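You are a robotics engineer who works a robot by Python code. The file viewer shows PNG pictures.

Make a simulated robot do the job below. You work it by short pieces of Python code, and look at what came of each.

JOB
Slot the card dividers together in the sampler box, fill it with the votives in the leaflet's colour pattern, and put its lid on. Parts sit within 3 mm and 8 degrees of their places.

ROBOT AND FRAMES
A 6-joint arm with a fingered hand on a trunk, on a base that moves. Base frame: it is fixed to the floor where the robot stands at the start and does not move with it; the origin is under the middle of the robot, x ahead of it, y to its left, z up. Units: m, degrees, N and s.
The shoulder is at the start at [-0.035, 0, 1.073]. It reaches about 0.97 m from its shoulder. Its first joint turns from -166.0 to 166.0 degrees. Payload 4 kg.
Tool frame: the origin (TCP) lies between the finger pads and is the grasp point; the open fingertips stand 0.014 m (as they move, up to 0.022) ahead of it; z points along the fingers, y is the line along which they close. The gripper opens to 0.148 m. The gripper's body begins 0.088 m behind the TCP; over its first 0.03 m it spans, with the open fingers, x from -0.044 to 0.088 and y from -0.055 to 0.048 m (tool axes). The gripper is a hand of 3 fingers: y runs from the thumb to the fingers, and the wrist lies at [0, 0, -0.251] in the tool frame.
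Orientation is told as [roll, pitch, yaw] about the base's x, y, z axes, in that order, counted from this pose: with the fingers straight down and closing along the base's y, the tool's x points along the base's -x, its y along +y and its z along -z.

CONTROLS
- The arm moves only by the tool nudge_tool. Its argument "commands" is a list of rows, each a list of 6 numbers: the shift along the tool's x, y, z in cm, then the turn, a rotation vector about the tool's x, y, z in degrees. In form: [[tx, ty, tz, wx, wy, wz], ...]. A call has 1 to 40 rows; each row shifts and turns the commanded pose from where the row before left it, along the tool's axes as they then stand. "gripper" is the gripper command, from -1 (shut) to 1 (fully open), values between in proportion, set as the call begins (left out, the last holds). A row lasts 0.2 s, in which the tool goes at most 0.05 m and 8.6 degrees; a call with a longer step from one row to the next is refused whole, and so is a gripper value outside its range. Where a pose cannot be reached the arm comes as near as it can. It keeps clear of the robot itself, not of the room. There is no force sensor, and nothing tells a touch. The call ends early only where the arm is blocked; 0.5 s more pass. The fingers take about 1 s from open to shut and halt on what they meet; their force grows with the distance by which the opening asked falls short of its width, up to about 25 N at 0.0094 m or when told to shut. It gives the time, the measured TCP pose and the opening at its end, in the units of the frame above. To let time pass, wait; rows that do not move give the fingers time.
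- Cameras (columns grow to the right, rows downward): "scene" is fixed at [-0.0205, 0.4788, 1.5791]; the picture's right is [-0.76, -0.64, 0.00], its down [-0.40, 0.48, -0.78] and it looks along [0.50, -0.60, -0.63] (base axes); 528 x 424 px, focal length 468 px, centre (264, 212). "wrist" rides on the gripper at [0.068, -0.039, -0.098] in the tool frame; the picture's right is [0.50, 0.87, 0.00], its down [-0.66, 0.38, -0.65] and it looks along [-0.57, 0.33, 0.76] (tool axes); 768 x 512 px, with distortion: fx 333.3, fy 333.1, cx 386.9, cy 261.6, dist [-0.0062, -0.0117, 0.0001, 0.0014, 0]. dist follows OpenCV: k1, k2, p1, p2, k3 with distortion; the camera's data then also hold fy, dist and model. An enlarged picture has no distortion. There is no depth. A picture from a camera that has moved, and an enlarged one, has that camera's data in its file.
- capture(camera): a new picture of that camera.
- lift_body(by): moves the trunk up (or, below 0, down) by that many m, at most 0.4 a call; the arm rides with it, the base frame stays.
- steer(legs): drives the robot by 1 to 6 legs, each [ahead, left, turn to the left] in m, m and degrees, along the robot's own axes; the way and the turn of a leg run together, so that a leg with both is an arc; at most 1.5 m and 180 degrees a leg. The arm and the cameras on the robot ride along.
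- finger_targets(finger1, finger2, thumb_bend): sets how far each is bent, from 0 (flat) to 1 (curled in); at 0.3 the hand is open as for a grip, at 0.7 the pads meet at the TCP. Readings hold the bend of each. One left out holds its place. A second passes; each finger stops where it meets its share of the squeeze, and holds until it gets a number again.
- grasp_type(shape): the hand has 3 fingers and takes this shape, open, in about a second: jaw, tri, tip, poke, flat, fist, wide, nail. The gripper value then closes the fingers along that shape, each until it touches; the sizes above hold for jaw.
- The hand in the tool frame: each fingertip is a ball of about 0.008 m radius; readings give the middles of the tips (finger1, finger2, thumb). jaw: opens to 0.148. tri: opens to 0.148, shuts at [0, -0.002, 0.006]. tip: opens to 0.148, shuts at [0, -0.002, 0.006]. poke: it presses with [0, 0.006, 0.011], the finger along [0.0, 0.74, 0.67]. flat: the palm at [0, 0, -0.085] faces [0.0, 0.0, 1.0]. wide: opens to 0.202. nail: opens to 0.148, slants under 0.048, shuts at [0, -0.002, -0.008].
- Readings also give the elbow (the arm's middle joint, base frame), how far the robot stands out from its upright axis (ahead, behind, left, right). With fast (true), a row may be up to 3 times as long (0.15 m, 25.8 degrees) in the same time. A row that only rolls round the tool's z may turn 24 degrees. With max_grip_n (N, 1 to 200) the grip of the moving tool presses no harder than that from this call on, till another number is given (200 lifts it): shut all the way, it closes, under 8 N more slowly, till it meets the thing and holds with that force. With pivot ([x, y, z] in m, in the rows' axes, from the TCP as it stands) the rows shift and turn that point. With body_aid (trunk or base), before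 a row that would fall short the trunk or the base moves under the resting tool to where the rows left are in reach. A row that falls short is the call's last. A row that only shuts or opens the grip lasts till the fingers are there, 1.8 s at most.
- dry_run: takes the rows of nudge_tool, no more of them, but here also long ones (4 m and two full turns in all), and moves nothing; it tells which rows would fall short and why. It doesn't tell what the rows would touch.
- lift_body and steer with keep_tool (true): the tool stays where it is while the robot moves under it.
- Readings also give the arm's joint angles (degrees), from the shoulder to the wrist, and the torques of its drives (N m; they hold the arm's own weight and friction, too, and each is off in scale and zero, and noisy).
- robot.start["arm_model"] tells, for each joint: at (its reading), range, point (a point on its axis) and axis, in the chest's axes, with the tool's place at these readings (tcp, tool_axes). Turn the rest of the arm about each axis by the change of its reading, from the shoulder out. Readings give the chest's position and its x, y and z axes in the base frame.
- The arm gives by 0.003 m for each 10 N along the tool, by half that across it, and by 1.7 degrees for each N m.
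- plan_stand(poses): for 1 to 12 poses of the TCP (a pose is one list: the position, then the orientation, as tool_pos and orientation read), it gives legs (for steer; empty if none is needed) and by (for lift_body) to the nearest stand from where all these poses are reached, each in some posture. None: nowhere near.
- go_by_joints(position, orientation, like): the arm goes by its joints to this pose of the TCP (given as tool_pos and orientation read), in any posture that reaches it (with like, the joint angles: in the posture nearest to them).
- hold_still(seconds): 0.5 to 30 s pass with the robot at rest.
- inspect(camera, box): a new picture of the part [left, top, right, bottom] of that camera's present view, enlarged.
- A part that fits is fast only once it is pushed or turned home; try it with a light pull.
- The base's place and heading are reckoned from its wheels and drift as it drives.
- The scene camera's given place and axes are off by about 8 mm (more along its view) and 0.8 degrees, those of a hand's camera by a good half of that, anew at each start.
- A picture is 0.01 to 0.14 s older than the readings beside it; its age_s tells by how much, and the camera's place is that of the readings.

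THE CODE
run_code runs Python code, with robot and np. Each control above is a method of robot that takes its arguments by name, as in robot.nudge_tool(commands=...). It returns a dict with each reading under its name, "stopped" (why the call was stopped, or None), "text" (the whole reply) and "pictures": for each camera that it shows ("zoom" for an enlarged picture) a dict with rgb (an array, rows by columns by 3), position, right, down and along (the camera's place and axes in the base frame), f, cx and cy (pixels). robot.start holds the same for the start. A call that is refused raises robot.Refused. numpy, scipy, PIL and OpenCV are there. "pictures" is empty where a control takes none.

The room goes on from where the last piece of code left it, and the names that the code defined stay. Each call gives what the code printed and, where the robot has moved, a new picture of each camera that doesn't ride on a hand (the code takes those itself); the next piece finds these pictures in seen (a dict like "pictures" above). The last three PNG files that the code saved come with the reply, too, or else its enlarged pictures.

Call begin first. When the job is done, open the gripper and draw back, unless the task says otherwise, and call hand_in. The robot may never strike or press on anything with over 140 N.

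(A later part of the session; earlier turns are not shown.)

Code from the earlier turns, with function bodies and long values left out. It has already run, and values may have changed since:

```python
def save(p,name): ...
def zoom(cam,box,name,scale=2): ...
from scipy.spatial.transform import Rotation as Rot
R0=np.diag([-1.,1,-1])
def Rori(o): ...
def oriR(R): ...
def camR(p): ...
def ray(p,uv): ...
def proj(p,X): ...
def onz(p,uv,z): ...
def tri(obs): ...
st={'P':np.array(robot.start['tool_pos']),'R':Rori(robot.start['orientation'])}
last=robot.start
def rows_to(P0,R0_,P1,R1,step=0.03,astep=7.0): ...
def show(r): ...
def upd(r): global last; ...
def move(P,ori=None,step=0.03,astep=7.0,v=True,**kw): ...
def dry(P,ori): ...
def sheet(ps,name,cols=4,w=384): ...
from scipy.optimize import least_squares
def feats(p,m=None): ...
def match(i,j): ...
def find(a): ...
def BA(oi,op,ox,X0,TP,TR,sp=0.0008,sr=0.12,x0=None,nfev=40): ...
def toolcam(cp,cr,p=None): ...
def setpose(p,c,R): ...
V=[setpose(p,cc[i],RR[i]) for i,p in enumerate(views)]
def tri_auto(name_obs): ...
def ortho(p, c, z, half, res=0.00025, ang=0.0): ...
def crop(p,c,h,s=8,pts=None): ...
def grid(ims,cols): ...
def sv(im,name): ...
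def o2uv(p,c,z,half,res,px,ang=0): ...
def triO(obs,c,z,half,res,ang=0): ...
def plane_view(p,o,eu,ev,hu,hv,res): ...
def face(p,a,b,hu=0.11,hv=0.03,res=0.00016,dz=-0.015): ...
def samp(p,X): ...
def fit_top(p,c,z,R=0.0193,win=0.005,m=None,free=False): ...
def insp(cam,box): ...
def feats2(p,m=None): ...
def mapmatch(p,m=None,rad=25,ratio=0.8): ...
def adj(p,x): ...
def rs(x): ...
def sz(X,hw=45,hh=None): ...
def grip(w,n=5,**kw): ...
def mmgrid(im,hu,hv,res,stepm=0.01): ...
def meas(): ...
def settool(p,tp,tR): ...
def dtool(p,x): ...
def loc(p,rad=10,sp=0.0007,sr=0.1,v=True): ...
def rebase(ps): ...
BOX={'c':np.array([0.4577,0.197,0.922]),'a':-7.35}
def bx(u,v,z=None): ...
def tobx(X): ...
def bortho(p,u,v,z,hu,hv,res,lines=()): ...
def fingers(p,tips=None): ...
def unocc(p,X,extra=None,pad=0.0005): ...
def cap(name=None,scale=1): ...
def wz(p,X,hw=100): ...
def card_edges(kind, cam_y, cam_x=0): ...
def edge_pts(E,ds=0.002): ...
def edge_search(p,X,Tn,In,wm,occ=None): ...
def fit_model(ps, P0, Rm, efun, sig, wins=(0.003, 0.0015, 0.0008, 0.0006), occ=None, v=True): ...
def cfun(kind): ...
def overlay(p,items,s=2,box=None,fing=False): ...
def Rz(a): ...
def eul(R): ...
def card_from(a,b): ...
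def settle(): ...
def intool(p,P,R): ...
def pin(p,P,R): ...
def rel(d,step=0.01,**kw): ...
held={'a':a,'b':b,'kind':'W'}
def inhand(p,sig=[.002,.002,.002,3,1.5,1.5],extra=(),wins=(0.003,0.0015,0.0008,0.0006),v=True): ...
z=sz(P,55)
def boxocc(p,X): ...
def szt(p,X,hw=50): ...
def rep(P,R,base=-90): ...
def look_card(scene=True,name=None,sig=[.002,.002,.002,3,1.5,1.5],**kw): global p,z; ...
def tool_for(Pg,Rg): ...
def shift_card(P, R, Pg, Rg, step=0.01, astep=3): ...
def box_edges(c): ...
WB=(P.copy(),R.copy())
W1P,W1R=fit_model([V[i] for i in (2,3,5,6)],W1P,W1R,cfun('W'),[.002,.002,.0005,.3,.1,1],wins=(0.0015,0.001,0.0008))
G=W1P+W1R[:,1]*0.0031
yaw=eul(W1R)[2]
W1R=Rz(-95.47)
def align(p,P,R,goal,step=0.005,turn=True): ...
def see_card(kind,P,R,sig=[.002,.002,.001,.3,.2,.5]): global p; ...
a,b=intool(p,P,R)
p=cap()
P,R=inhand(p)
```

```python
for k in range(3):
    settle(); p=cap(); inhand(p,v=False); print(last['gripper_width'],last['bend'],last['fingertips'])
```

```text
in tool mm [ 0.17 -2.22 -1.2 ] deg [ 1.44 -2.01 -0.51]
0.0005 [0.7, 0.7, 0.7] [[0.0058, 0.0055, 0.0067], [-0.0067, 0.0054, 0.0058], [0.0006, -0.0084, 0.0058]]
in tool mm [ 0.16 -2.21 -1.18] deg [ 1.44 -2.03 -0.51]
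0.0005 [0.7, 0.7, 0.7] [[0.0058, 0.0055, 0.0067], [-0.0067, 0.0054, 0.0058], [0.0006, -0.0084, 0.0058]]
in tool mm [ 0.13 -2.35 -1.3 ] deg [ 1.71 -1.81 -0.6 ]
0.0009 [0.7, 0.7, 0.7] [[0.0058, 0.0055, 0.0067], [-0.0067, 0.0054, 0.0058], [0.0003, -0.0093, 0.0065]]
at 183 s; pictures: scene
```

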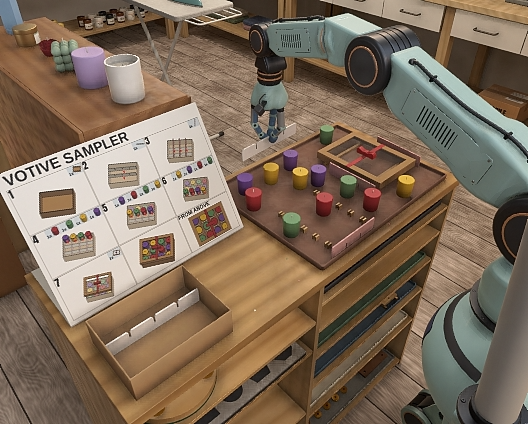

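```python
grip(0,n=5,max_grip_n=10)
for k in range(4):
    settle(); p=cap(); inhand(p,v=False); print(last['gripper_width'],last['bend'],last['fingertips'])
sv(overlay(p,[(p['tp']+p['tR']@held['a'],p['tR']@held['b'],cfun('W'))],s=3,box=[220,0,600,400]),'a.png')
```

```text
grip 0 -> 0.0009 [0.7, 0.7, 0.7] [[0.0053, 0.005, 0.0055], [-0.0059, 0.005, 0.0051], [0.0003, -0.009, 0.0065]]
in tool mm [ 0.15 -2.41 -1.52] deg [ 2.22 -1.82 -0.74]
0.0009 [0.7, 0.7, 0.7] [[0.0053, 0.005, 0.0055], [-0.0059, 0.005, 0.0051], [0.0003, -0.009, 0.0065]]
in tool mm [ 0.15 -2.41 -1.52] deg [ 2.22 -1.83 -0.74]
0.0009 [0.7, 0.7, 0.7] [[0.0053, 0.005, 0.0055], [-0.0059, 0.005, 0.0051], [0.0003, -0.009, 0.0065]]
in tool mm [ 0.15 -2.43 -1.55] deg [ 2.23 -1.81 -0.74]
0.0009 [0.7, 0.7, 0.7] [[0.0053, 0.005, 0.0055], [-0.0059, 0.005, 0.0051], [0.0003, -0.009, 0.0065]]
in tool mm [ 0.16 -2.43 -1.56] deg [ 2.24 -1.8  -0.73]
0.0009 [0.7, 0.7, 0.7] [[0.0053, 0.005, 0.0055], [-0.0059, 0.005, 0.0051], [0.0003, -0.009, 0.0065]]
at 186 s; pictures: scene, a.png
```

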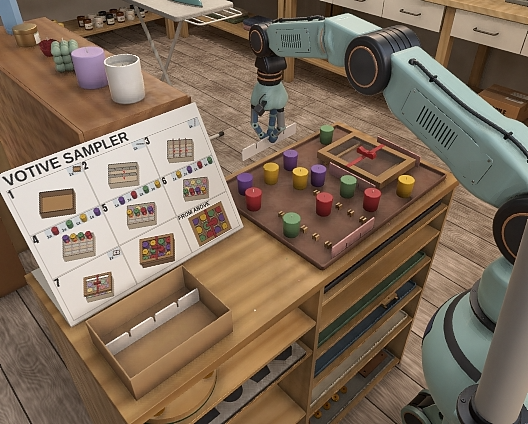

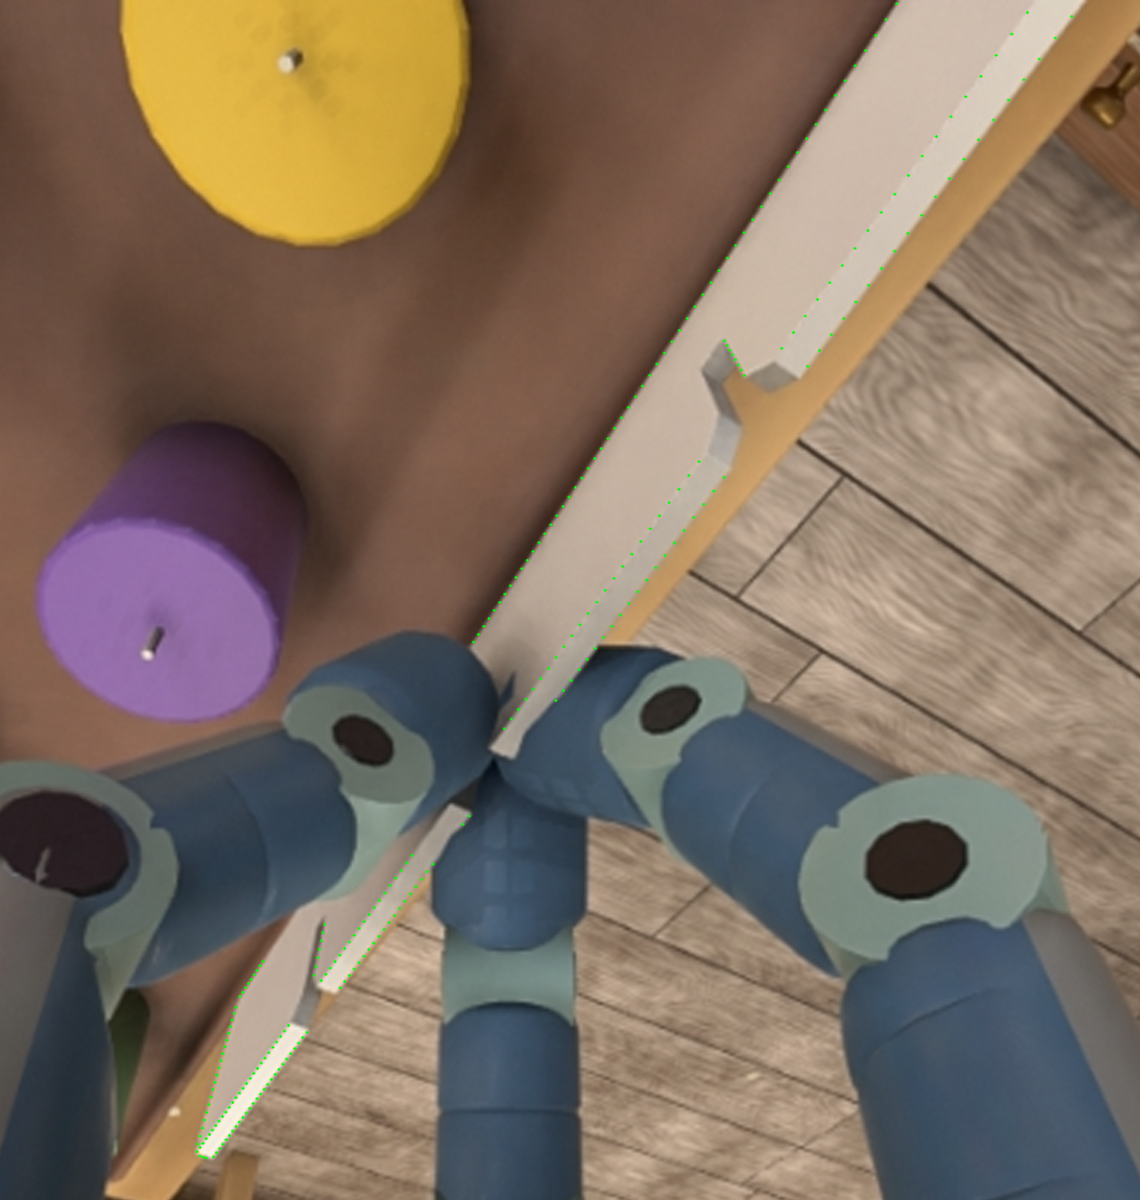

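```python
move([0.52,-0.33,1.0],step=0.02,v=False); move([0.44,-0.15,1.0],step=0.025,v=False)
Rg=Rz(BOX['a']-90+10)
tp,tR=tool_for(bx(-0.021,0,1.0),Rg); move(tp,tR,v=False,step=0.025)
tp,tR=tool_for(bx(-0.021,0,0.968),Rg); move(tp,tR,step=0.012)
P,R=look_card(); shift_card(P,R,bx(-0.021,0,0.961),Rg); P,R=look_card(name=1)
```

```text
t 194.7 pos [0.4378, 0.1999, 0.9651] ori [-2.0, 1.8, -86.7] w 0.0011 J [-46.5, 38.4, 0.0, 84.6, -2.3, 53.3, 36.9] stop None
   err mm [-0.8342 -0.1643 -1.2433]
loc n 52 inl 43 med 0.45 d [0.34 0.51 0.42] [-0.02 -0.02  0.02]
fit n 421 inl 0.90 d mm [ 0.29 -0.44  1.21] deg [ 0.26 -0.15  0.22] sd [0.11 0.05 0.1  0.07 0.07 0.04]
in tool mm [-0.09 -2.92 -2.76] deg [ 2.49 -1.96 -0.52]
  box u,v,z mm -23.53 -0.35 968.87  roll 0.48 pitch -0.18 yaw 10.49
loc n 57 inl 39 med 0.53 d [0.24 0.43 0.41] [ 0.01 -0.02 -0.03]
fit n 425 inl 0.92 d mm [-0.52 -0.11  0.31] deg [0.05 0.14 0.02] sd [0.09 0.05 0.09 0.07 0.07 0.03]
in tool mm [ 0.45 -3.04 -3.05] deg [ 2.54 -1.82 -0.49]
  box u,v,z mm -22.08 -0.20 961.47  roll -0.22 pitch 0.08 yaw 10.12
at 196 s; pictures: scene, a.png, b.png
```

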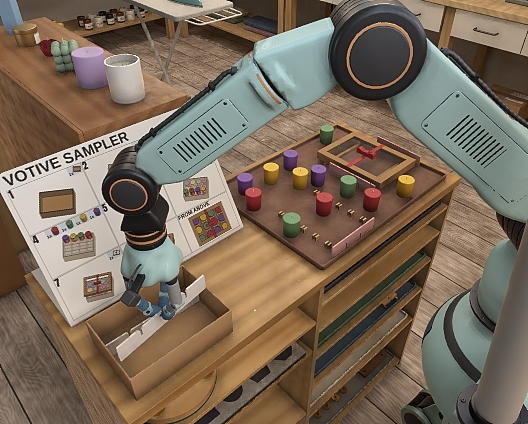

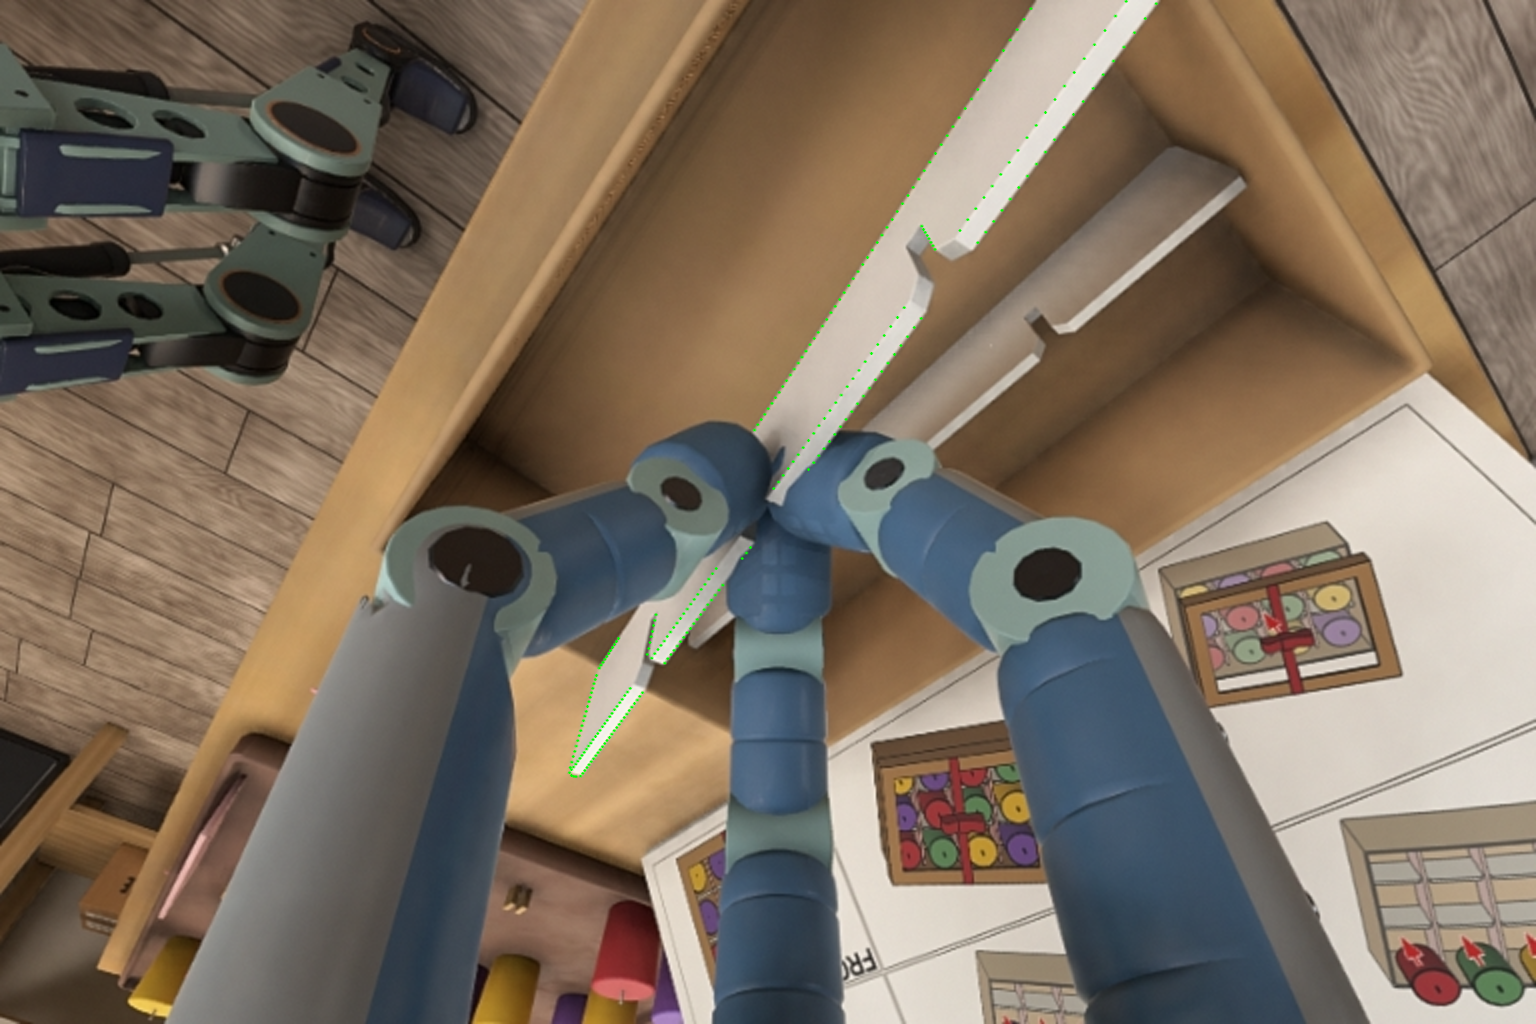

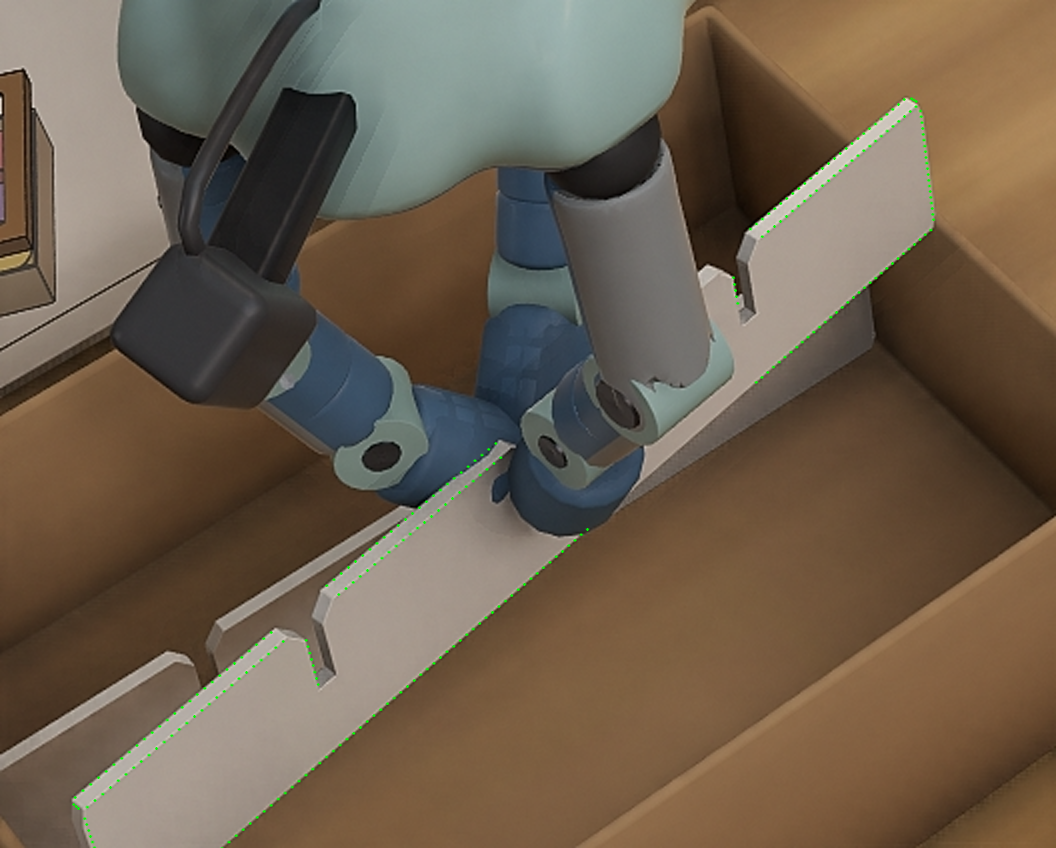

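```python
shift_card(P,R,bx(-0.021,0,0.935),Rg,step=0.005); P,R=look_card()
shift_card(P,R,bx(-0.022,0,0.908),Rg,step=0.005); P,R=look_card()
Rg=Rz(BOX['a']-90)
shift_card(P,R,bx(-0.025,0,0.905),Rg,astep=2); P,R=look_card()
shift_card(P,R,bx(-0.025,0,0.9015),Rg); P,R=look_card(name=1)
```

```text
loc n 48 inl 31 med 0.61 d [ 0.65 -0.93 -0.47] [ 0.02  0.05 -0.07]
fit n 423 inl 0.93 d mm [ 0.5   0.42 -1.24] deg [-0.18 -0.23 -0.1 ] sd [0.1  0.05 0.1  0.07 0.07 0.04]
in tool mm [-0.1  -2.57 -1.85] deg [ 2.36 -2.05 -0.6 ]
  box u,v,z mm -20.09 -0.24 933.87  roll -0.43 pitch -0.13 yaw 9.96
loc n 44 inl 25 med 0.70 d [ 0.28 -0.01 -0.48] [-0.06  0.05  0.05]
fit n 418 inl 0.95 d mm [-0.23 -0.04  0.18] deg [ 0.12  0.07 -0.01] sd [0.09 0.06 0.1  0.07 0.07 0.04]
in tool mm [ 0.14 -2.62 -2.02] deg [ 2.48 -1.97 -0.61]
  box u,v,z mm -21.07 -0.36 908.87  roll 0.05 pitch 0.23 yaw 9.50
loc n 14 inl 10 med 0.53 d [ 0.14 -0.75  0.3 ] [ 0.02 -0.03 -0.01]
fit n 437 inl 0.92 d mm [ 0.08 -0.25  0.83] deg [ 0.16 -0.02 -0.04] sd [0.09 0.05 0.09 0.07 0.07 0.04]
in tool mm [ 0.09 -2.9  -2.84] deg [ 2.64 -2.   -0.64]
  box u,v,z mm -24.94 0.64 904.95  roll 0.55 pitch -0.07 yaw 0.11
loc n 12 inl 8 med 0.63 d [-0.25  0.07 -0.79] [ 0.09  0.03 -0.02]
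fit n 437 inl 0.93 d mm [-0.23 -0.07  0.14] deg [0.07 0.14 0.03] sd [0.08 0.05 0.09 0.07 0.07 0.04]
in tool mm [ 0.32 -2.97 -2.96] deg [ 2.71 -1.86 -0.61]
  box u,v,z mm -26.22 -0.01 902.44  roll -0.19 pitch -0.02 yaw 0.23
at 203 s; pictures: scene, a.png, b.png
```

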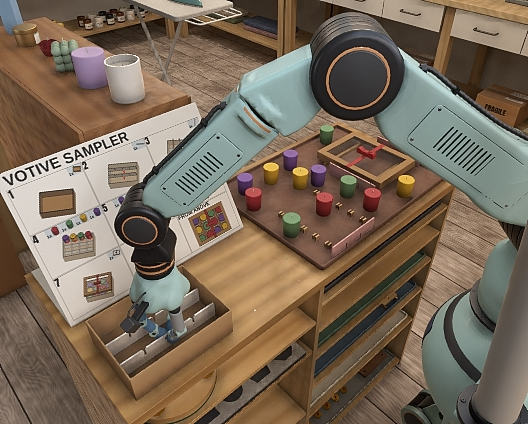

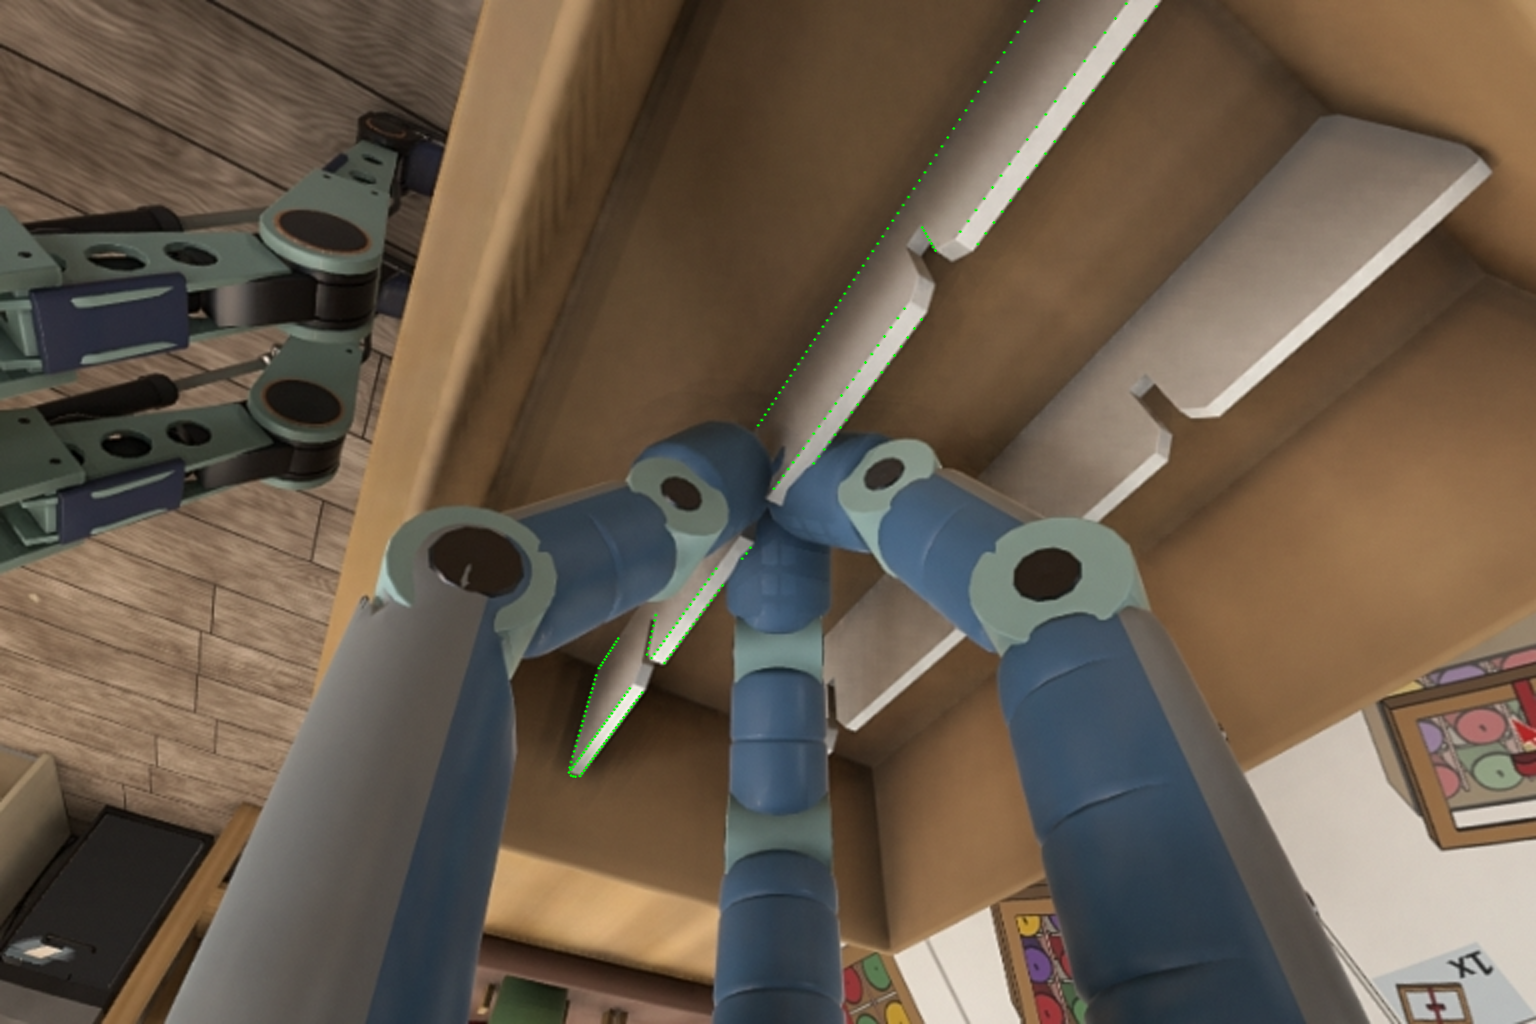

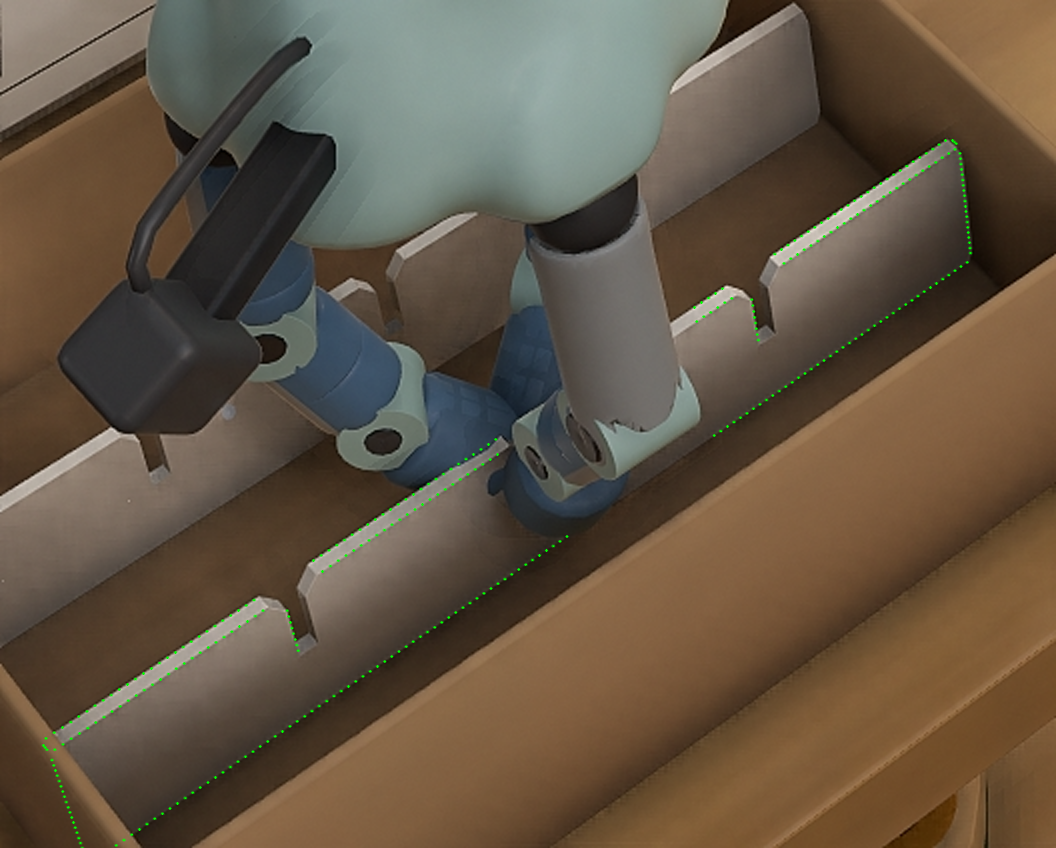

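```python
STATIC=[(WB[0],WB[1],cfun('W'))]
def cardocc(items):
    def f(p,X):
        ok=boxocc(p,X); o=np.array(p['position'])
        for P,R,Lh in items:
            a=(X-P)@R; c=R.T@(o-P)
            for y in (-0.0015,0.0015):
                with np.errstate(divide='ignore',invalid='ignore'): s=(y-a[:,1])/(c[1]-a[:,1])
                H=a+(c-a)*s[:,None]
                ok&=~((abs(a[:,1])>0.0022)&(s>0)&(s<1)&(abs(H[:,0])<Lh+0.001)&(H[:,2]<0.0012)&(H[:,2]>-0.0352))
        return ok
    return f
def Lh_of(ef): return max(abs(e[0][0]) for e in ef(np.array([0,0.1,0.1])))
def joint(p,z,ef,sig,static,wins=(0.002,0.0012,0.0007),sp=0.0006,sr=0.1,v=True,iscard=True,occ=None):
    uv,XM=mapmatch(p,rad=8); sig=np.r_[[sp]*3,[np.radians(sr)]*3,sig[:3],np.radians(sig[3:])]; x=np.zeros(12)
    def un(x):
        q=dtool(p,x[:6]); b=held['b']@Rot.from_rotvec(x[9:]).as_matrix(); a=held['a']+held['b']@x[6:9]
        return q,q['tp']+q['tR']@a,q['tR']@b,a,b
    for wm in wins:
        q,P,R,_,_=un(x); O=[]
        oc=cardocc([(a_,b_,Lh_of(e_)) for a_,b_,e_ in static]+([(P,R,Lh_of(ef))] if iscard else []))
        if occ is not None: oc=(lambda oc0: lambda p_,X: oc0(p_,X)&occ(p_,X,P,R))(oc)
        for cam,(Po,Ro,e_),mov in [(q,s_,0) for s_ in static]+[(q,(P,R,ef),1)]+([(z,(P,R,ef),2)] if z is not None else []):
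            Pm,Tn,In=edge_pts(e_(Ro.T@(cam['position']-Po))); ok,qq,n,sc=edge_search(cam,Po+Pm@Ro.T,Tn@Ro.T,In@Ro.T,wm,oc)
            if ok.any(): O.append((mov,Pm[ok] if mov else (Po+Pm@Ro.T)[ok],qq[ok],n[ok],sc[ok]))
        def e_(x):
            q,P,R,_,_=un(x); return [((proj(z if mov==2 else q,P+Pm@R.T if mov else Pm)-qq)*n).sum(1)*sc for mov,Pm,qq,n,sc in O]
        c=max(wm/4,0.00015)
        def f(x):
            e=np.concatenate(e_(x)); out=[np.sign(e)*c*np.sqrt(np.log1p((e/c)**2))/0.0003,x/sig]
            if len(uv):
                d=proj(dtool(p,x[:6]),XM)-uv; nn=np.linalg.norm(d,axis=1,keepdims=True); out.append((d/(nn+1e-9)*np.sqrt(np.log1p(nn**2))/0.8).ravel())
            return np.concatenate(out)
        so=least_squares(f,x,x_scale=sig); x=so.x
    q,P,R,held['a'],held['b']=un(x)
    if v: print('joint',[(len(e),round(float(np.mean(abs(e)<0.00025)),2)) for e in e_(x)],'nf',len(uv),'tool d',(x[:3]*1000).round(2),np.degrees(x[3:6]).round(2),'| in tool',(held['a']*1000).round(2),eul(R0@held['b']).round(2))
    return q,P,R
def look_card(name=None,sig=[.001,.001,.001,2,1.5,1.5],wait=True,**kw):
    global p,z
    if wait: settle()
    p=cap(); z=szt(p,p['tp']+p['tR']@held['a'],55); ef=cfun(held['kind'])
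    p,P,R=joint(p,z,ef,sig,STATIC,**kw); rep(P,R,-90 if held['kind']=='W' else 0)
    if name: sv(overlay(p,[(P,R,ef)]+STATIC,s=2),'a.png'); sv(overlay(z,[(P,R,ef)]+STATIC,s=2),'b.png')
    return P,R
P,R=look_card(wait=False); P,R=look_card(wait=False)
```

```text
joint [(146, 0.9), (209, 0.97), (225, 0.91)] nf 14 tool d [-0.03 -0.17 -0.97] [ 0.06 -0.01 -0.06] | in tool [ 0.32 -2.83 -2.63] [ 2.64 -1.94 -0.64]
  box u,v,z mm -25.85 -0.20 901.92  roll -0.21 pitch -0.12 yaw 0.16
joint [(146, 0.9), (209, 0.97), (223, 0.94)] nf 11 tool d [ 0.02 -0.22 -1.04] [ 0.04  0.   -0.08] | in tool [ 0.32 -2.81 -2.58] [ 2.63 -1.98 -0.66]
  box u,v,z mm -25.77 -0.25 901.80  roll -0.24 pitch -0.18 yaw 0.12
at 203 s; pictures: 369_zoom.png, 371_zoom.png
```

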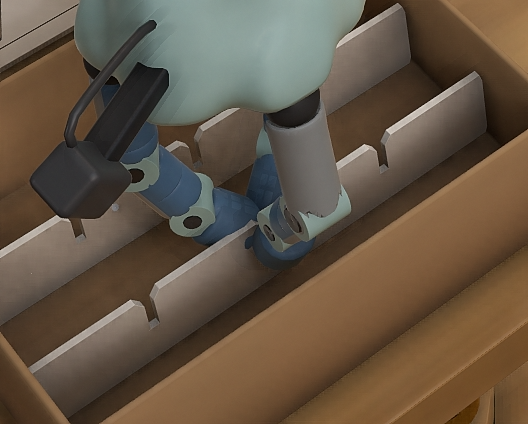

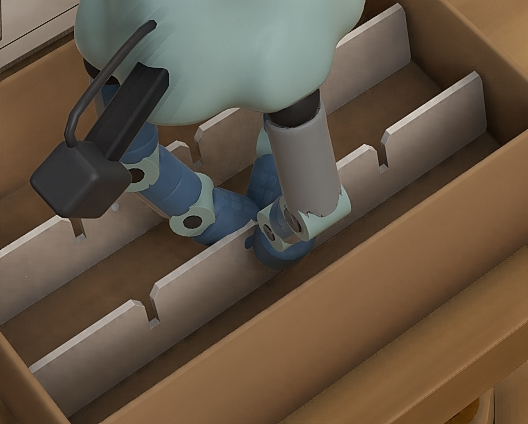

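```python
shift_card(P,R,bx(-0.025,0,0.9008),Rg); P,R=look_card()
shift_card(P,R,bx(-0.025,0,0.8996),Rg); P,R=look_card()
```

```text
joint [(145, 0.9), (210, 0.96), (224, 0.91)] nf 12 tool d [ 0.03 -0.33  0.04] [-0.01  0.04  0.02] | in tool [ 0.37 -2.88 -2.72] [ 2.67 -1.96 -0.64]
  box u,v,z mm -24.23 -0.05 900.87  roll 0.23 pitch 0.26 yaw 0.18
joint [(147, 0.9), (211, 0.6), (227, 0.57)] nf 9 tool d [-0.01 -0.7  -0.1 ] [-0.04  0.    0.05] | in tool [ 0.24 -2.93 -2.81] [ 3.64 -1.93 -0.44]
  box u,v,z mm -25.76 -0.33 900.33  roll 0.88 pitch -0.10 yaw -0.16
at 205 s; pictures: scene, 375_zoom.png, 379_zoom.png
```

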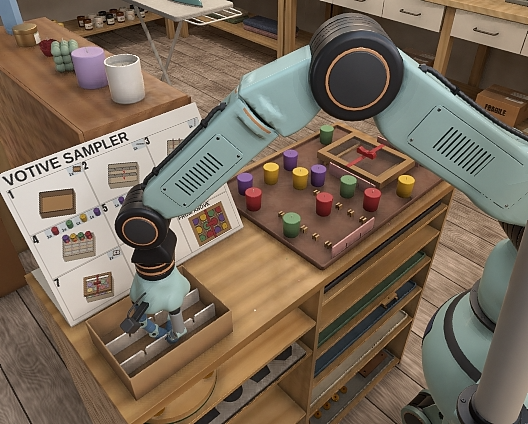

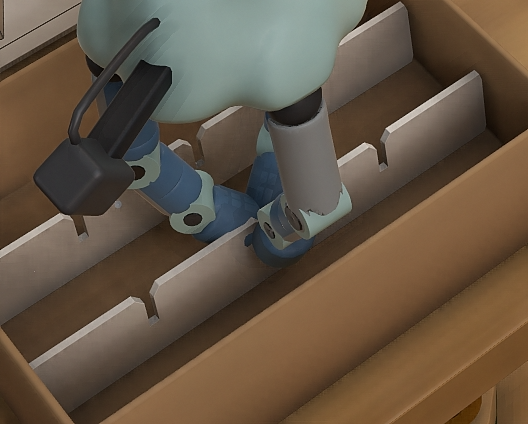

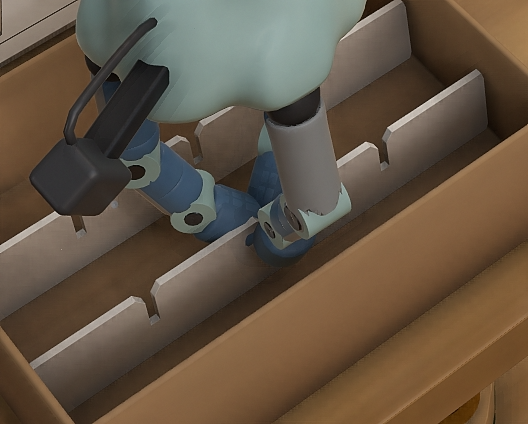

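```python
P,R=look_card(); P,R=look_card(name=1); print(last['fingertips'],last['gripper_width'])
```

```text
joint [(147, 0.9), (211, 0.98), (227, 0.91)] nf 9 tool d [-0.01 -0.7  -0.09] [-0.05 -0.01  0.06] | in tool [ 0.29 -2.93 -2.81] [ 3.63 -1.91 -0.44]
  box u,v,z mm -25.76 -0.29 900.34  roll 0.87 pitch -0.08 yaw -0.15
joint [(147, 0.9), (210, 0.97), (227, 0.9)] nf 11 tool d [ 0.01 -0.69 -0.1 ] [-0.04 -0.02  0.08] | in tool [ 0.3  -2.94 -2.83] [ 3.59 -1.91 -0.44]
  box u,v,z mm -25.74 -0.26 900.35  roll 0.85 pitch -0.07 yaw -0.14
[[0.0051, 0.0045, 0.0065], [-0.0056, 0.0042, 0.0056], [0.0003, -0.009, 0.0065]] 0.0011
at 206 s; pictures: scene, a.png, b.png
```

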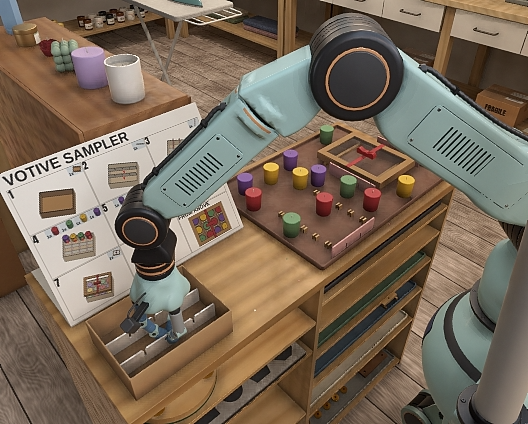

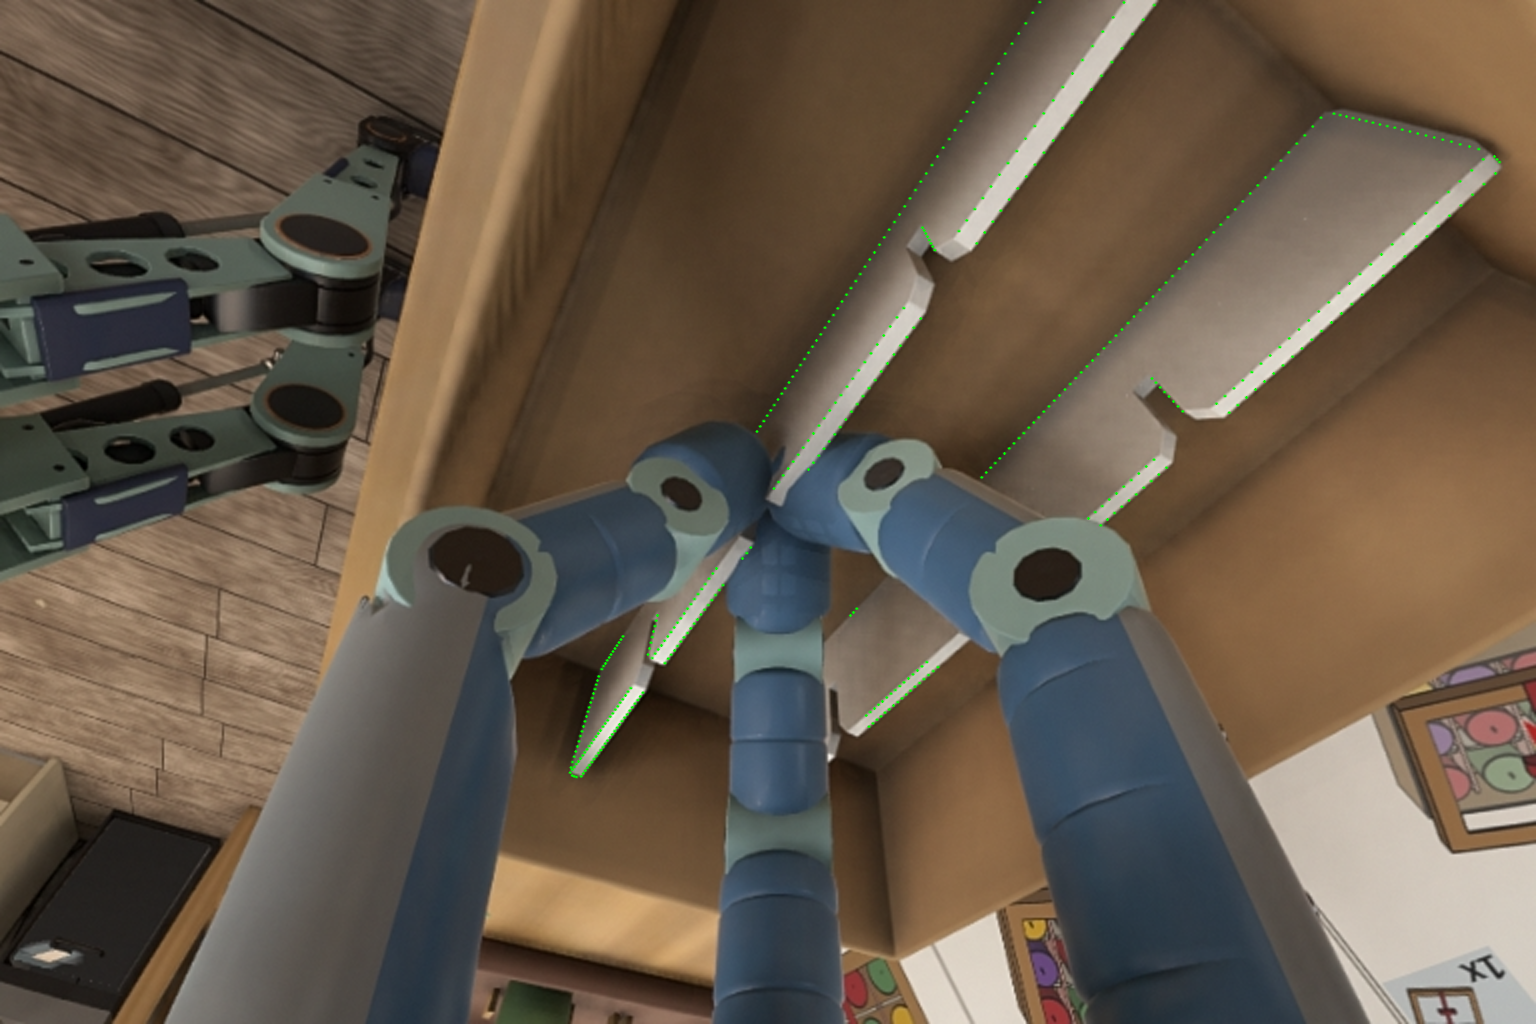

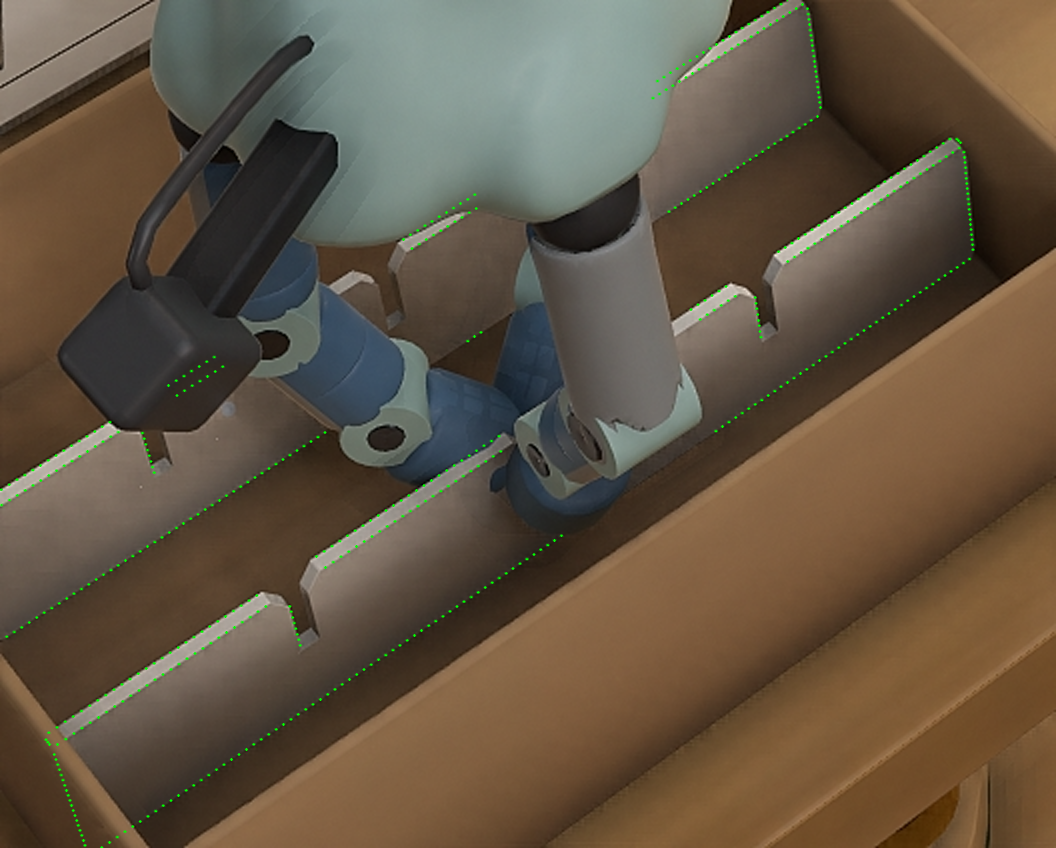

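```python
rel(Rz(BOX['a'])@np.array([0.0003,0,0]))
grip(0.022,n=6); P,R=look_card(name=1,sig=[.002,.003,.003,6,1,1.5],wins=(0.003,0.002,0.0012,0.0007))
```

```text
grip 0.022 -> 0.0225 [0.64, 0.64, 0.64] [[0.0156, 0.0102, 0.0061], [-0.016, 0.0101, 0.0061], [-0.0002, -0.0185, 0.0061]]
joint [(151, 0.9), (246, 0.59), (222, 0.5)] nf 15 tool d [ 0.79 -0.08 -0.6 ] [-0.06 -0.01  0.07] | in tool [ 0.21 -3.39 -3.82] [ 3.09 -1.88 -0.39]
  box u,v,z mm -25.45 0.26 900.33  roll 0.31 pitch -0.02 yaw -0.08
at 209 s; pictures: scene, a.png, b.png
```

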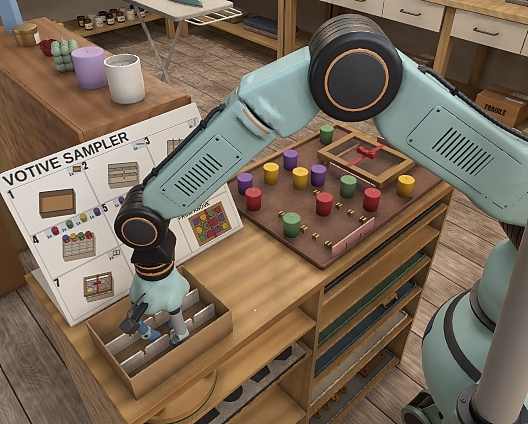

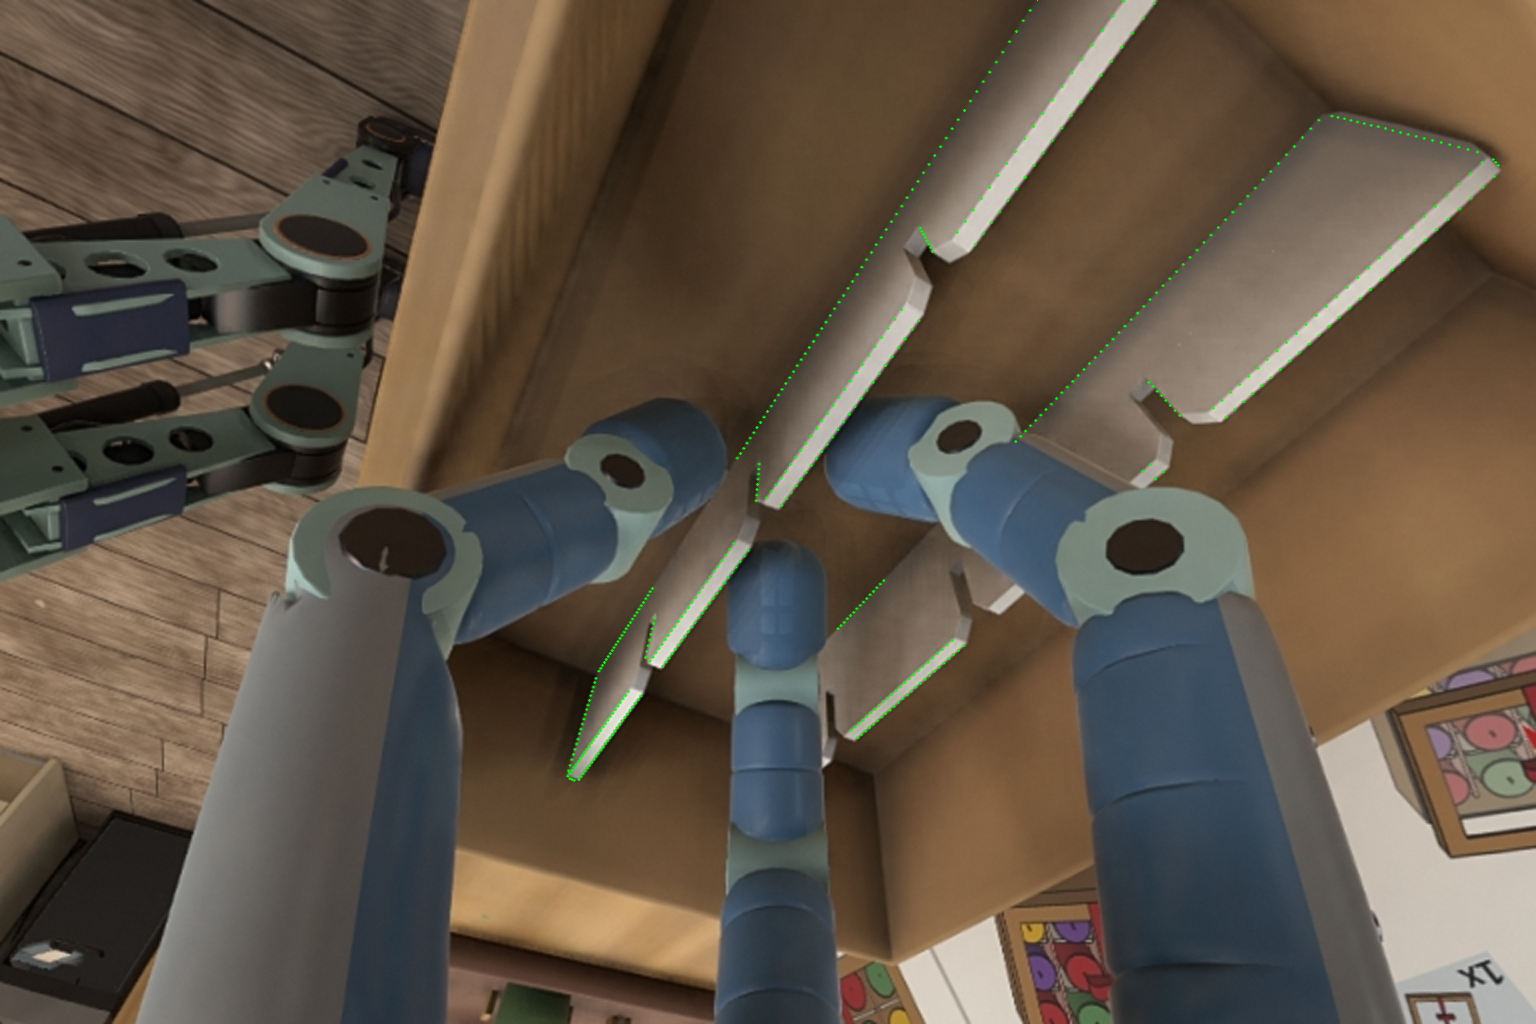

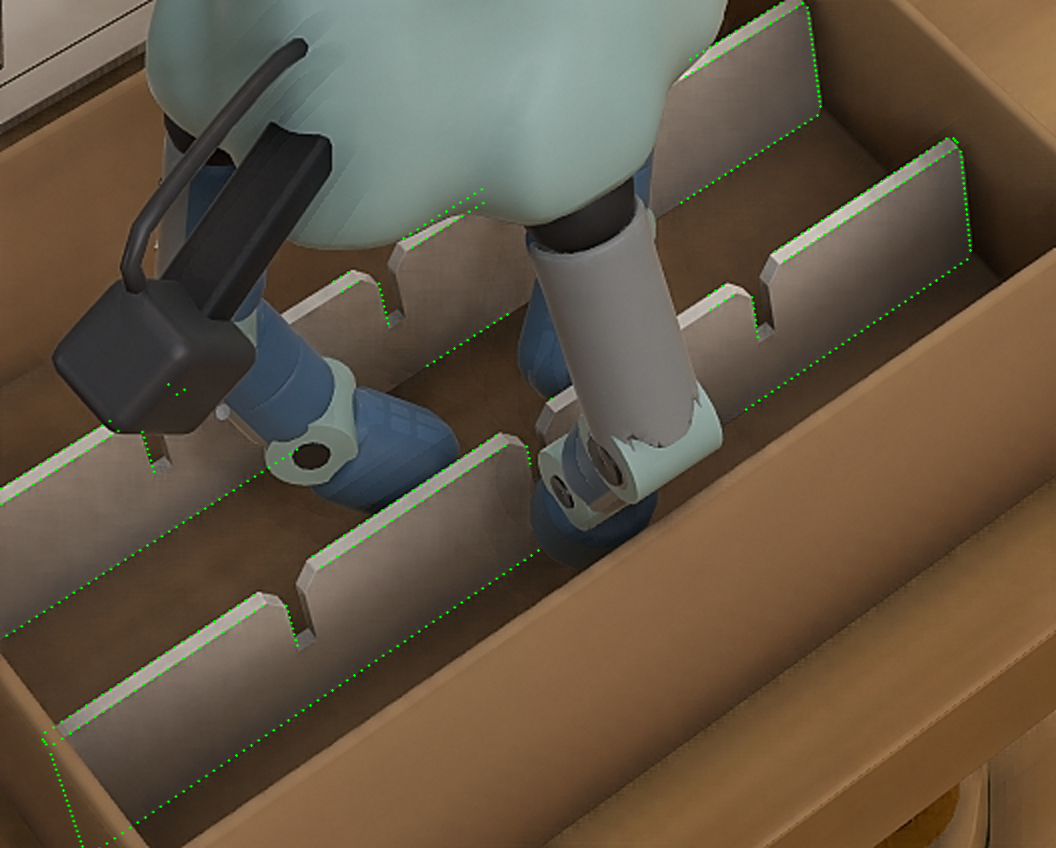

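```python
import inspect as _i
WF=(P.copy(),R.copy())
rel([0,0,0.015],step=0.004); rel([0,0,0.08],step=0.02)
grip(0.1)
def survey(poses=(([0.43,0.2,1.03],[0,0,-70]),([0.45,0.17,1.03],[0,0,0]),([0.45,0.14,1.03],[0,0,-20]))):
    out=[]
    for P_,o in poses:
        move(P_,o,v=False); settle(); out.append(loc(cap()))
    return out
SV=survey(); move([0.42,-0.05,1.03],[0,0,-60],v=False); zb=sz(bx(0,0,0.9),70)
oc=cardocc([(WB[0],WB[1],0.0975),(WF[0],WF[1],0.0975)])
WB=fit_model(SV+[zb],*WB,cfun('W'),[.001,.001,.001,1,.3,.5],occ=oc,wins=(0.0012,0.0008)); rep(*WB)
WF=fit_model(SV+[zb],*WF,cfun('W'),[.001,.001,.001,1,.3,.5],occ=oc,wins=(0.0012,0.0008)); rep(*WF)
STATIC=[(*WB,cfun('W')),(*WF,cfun('W'))]
sv(overlay(SV[1],STATIC),'a.png'); sv(overlay(zb,STATIC),'b.png')
```

```text
grip 0.1 -> 0.0977 [0.43, 0.43, 0.44] [[0.0493, 0.0293, 0.0065], [-0.0506, 0.0287, 0.0057], [0.0005, -0.0573, 0.0059]]
loc n 106 inl 92 med 0.28 d [ 0.93 -0.1   0.24] [ 0.01 -0.1   0.06]
loc n 81 inl 58 med 0.46 d [ 0.58 -0.33  0.42] [ 0.01 -0.07 -0.05]
loc n 107 inl 91 med 0.31 d [ 0.67 -0.05 -0.42] [ 0.03 -0.03  0.01]
fit n 1124 inl 0.94 d mm [-0.38 -0.66  0.97] deg [0.2  0.04 0.02] sd [0.04 0.04 0.07 0.04 0.06 0.03]
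  box u,v,z mm 24.31 0.51 900.67  roll 0.34 pitch -0.03 yaw -0.17
fit n 1117 inl 0.92 d mm [-0.16 -0.04  0.25] deg [0.05 0.04 0.02] sd [0.04 0.02 0.05 0.04 0.05 0.02]
  box u,v,z mm -25.49 0.42 900.58  roll 0.36 pitch 0.01 yaw -0.06
at 221 s; pictures: scene, a.png, b.png
```

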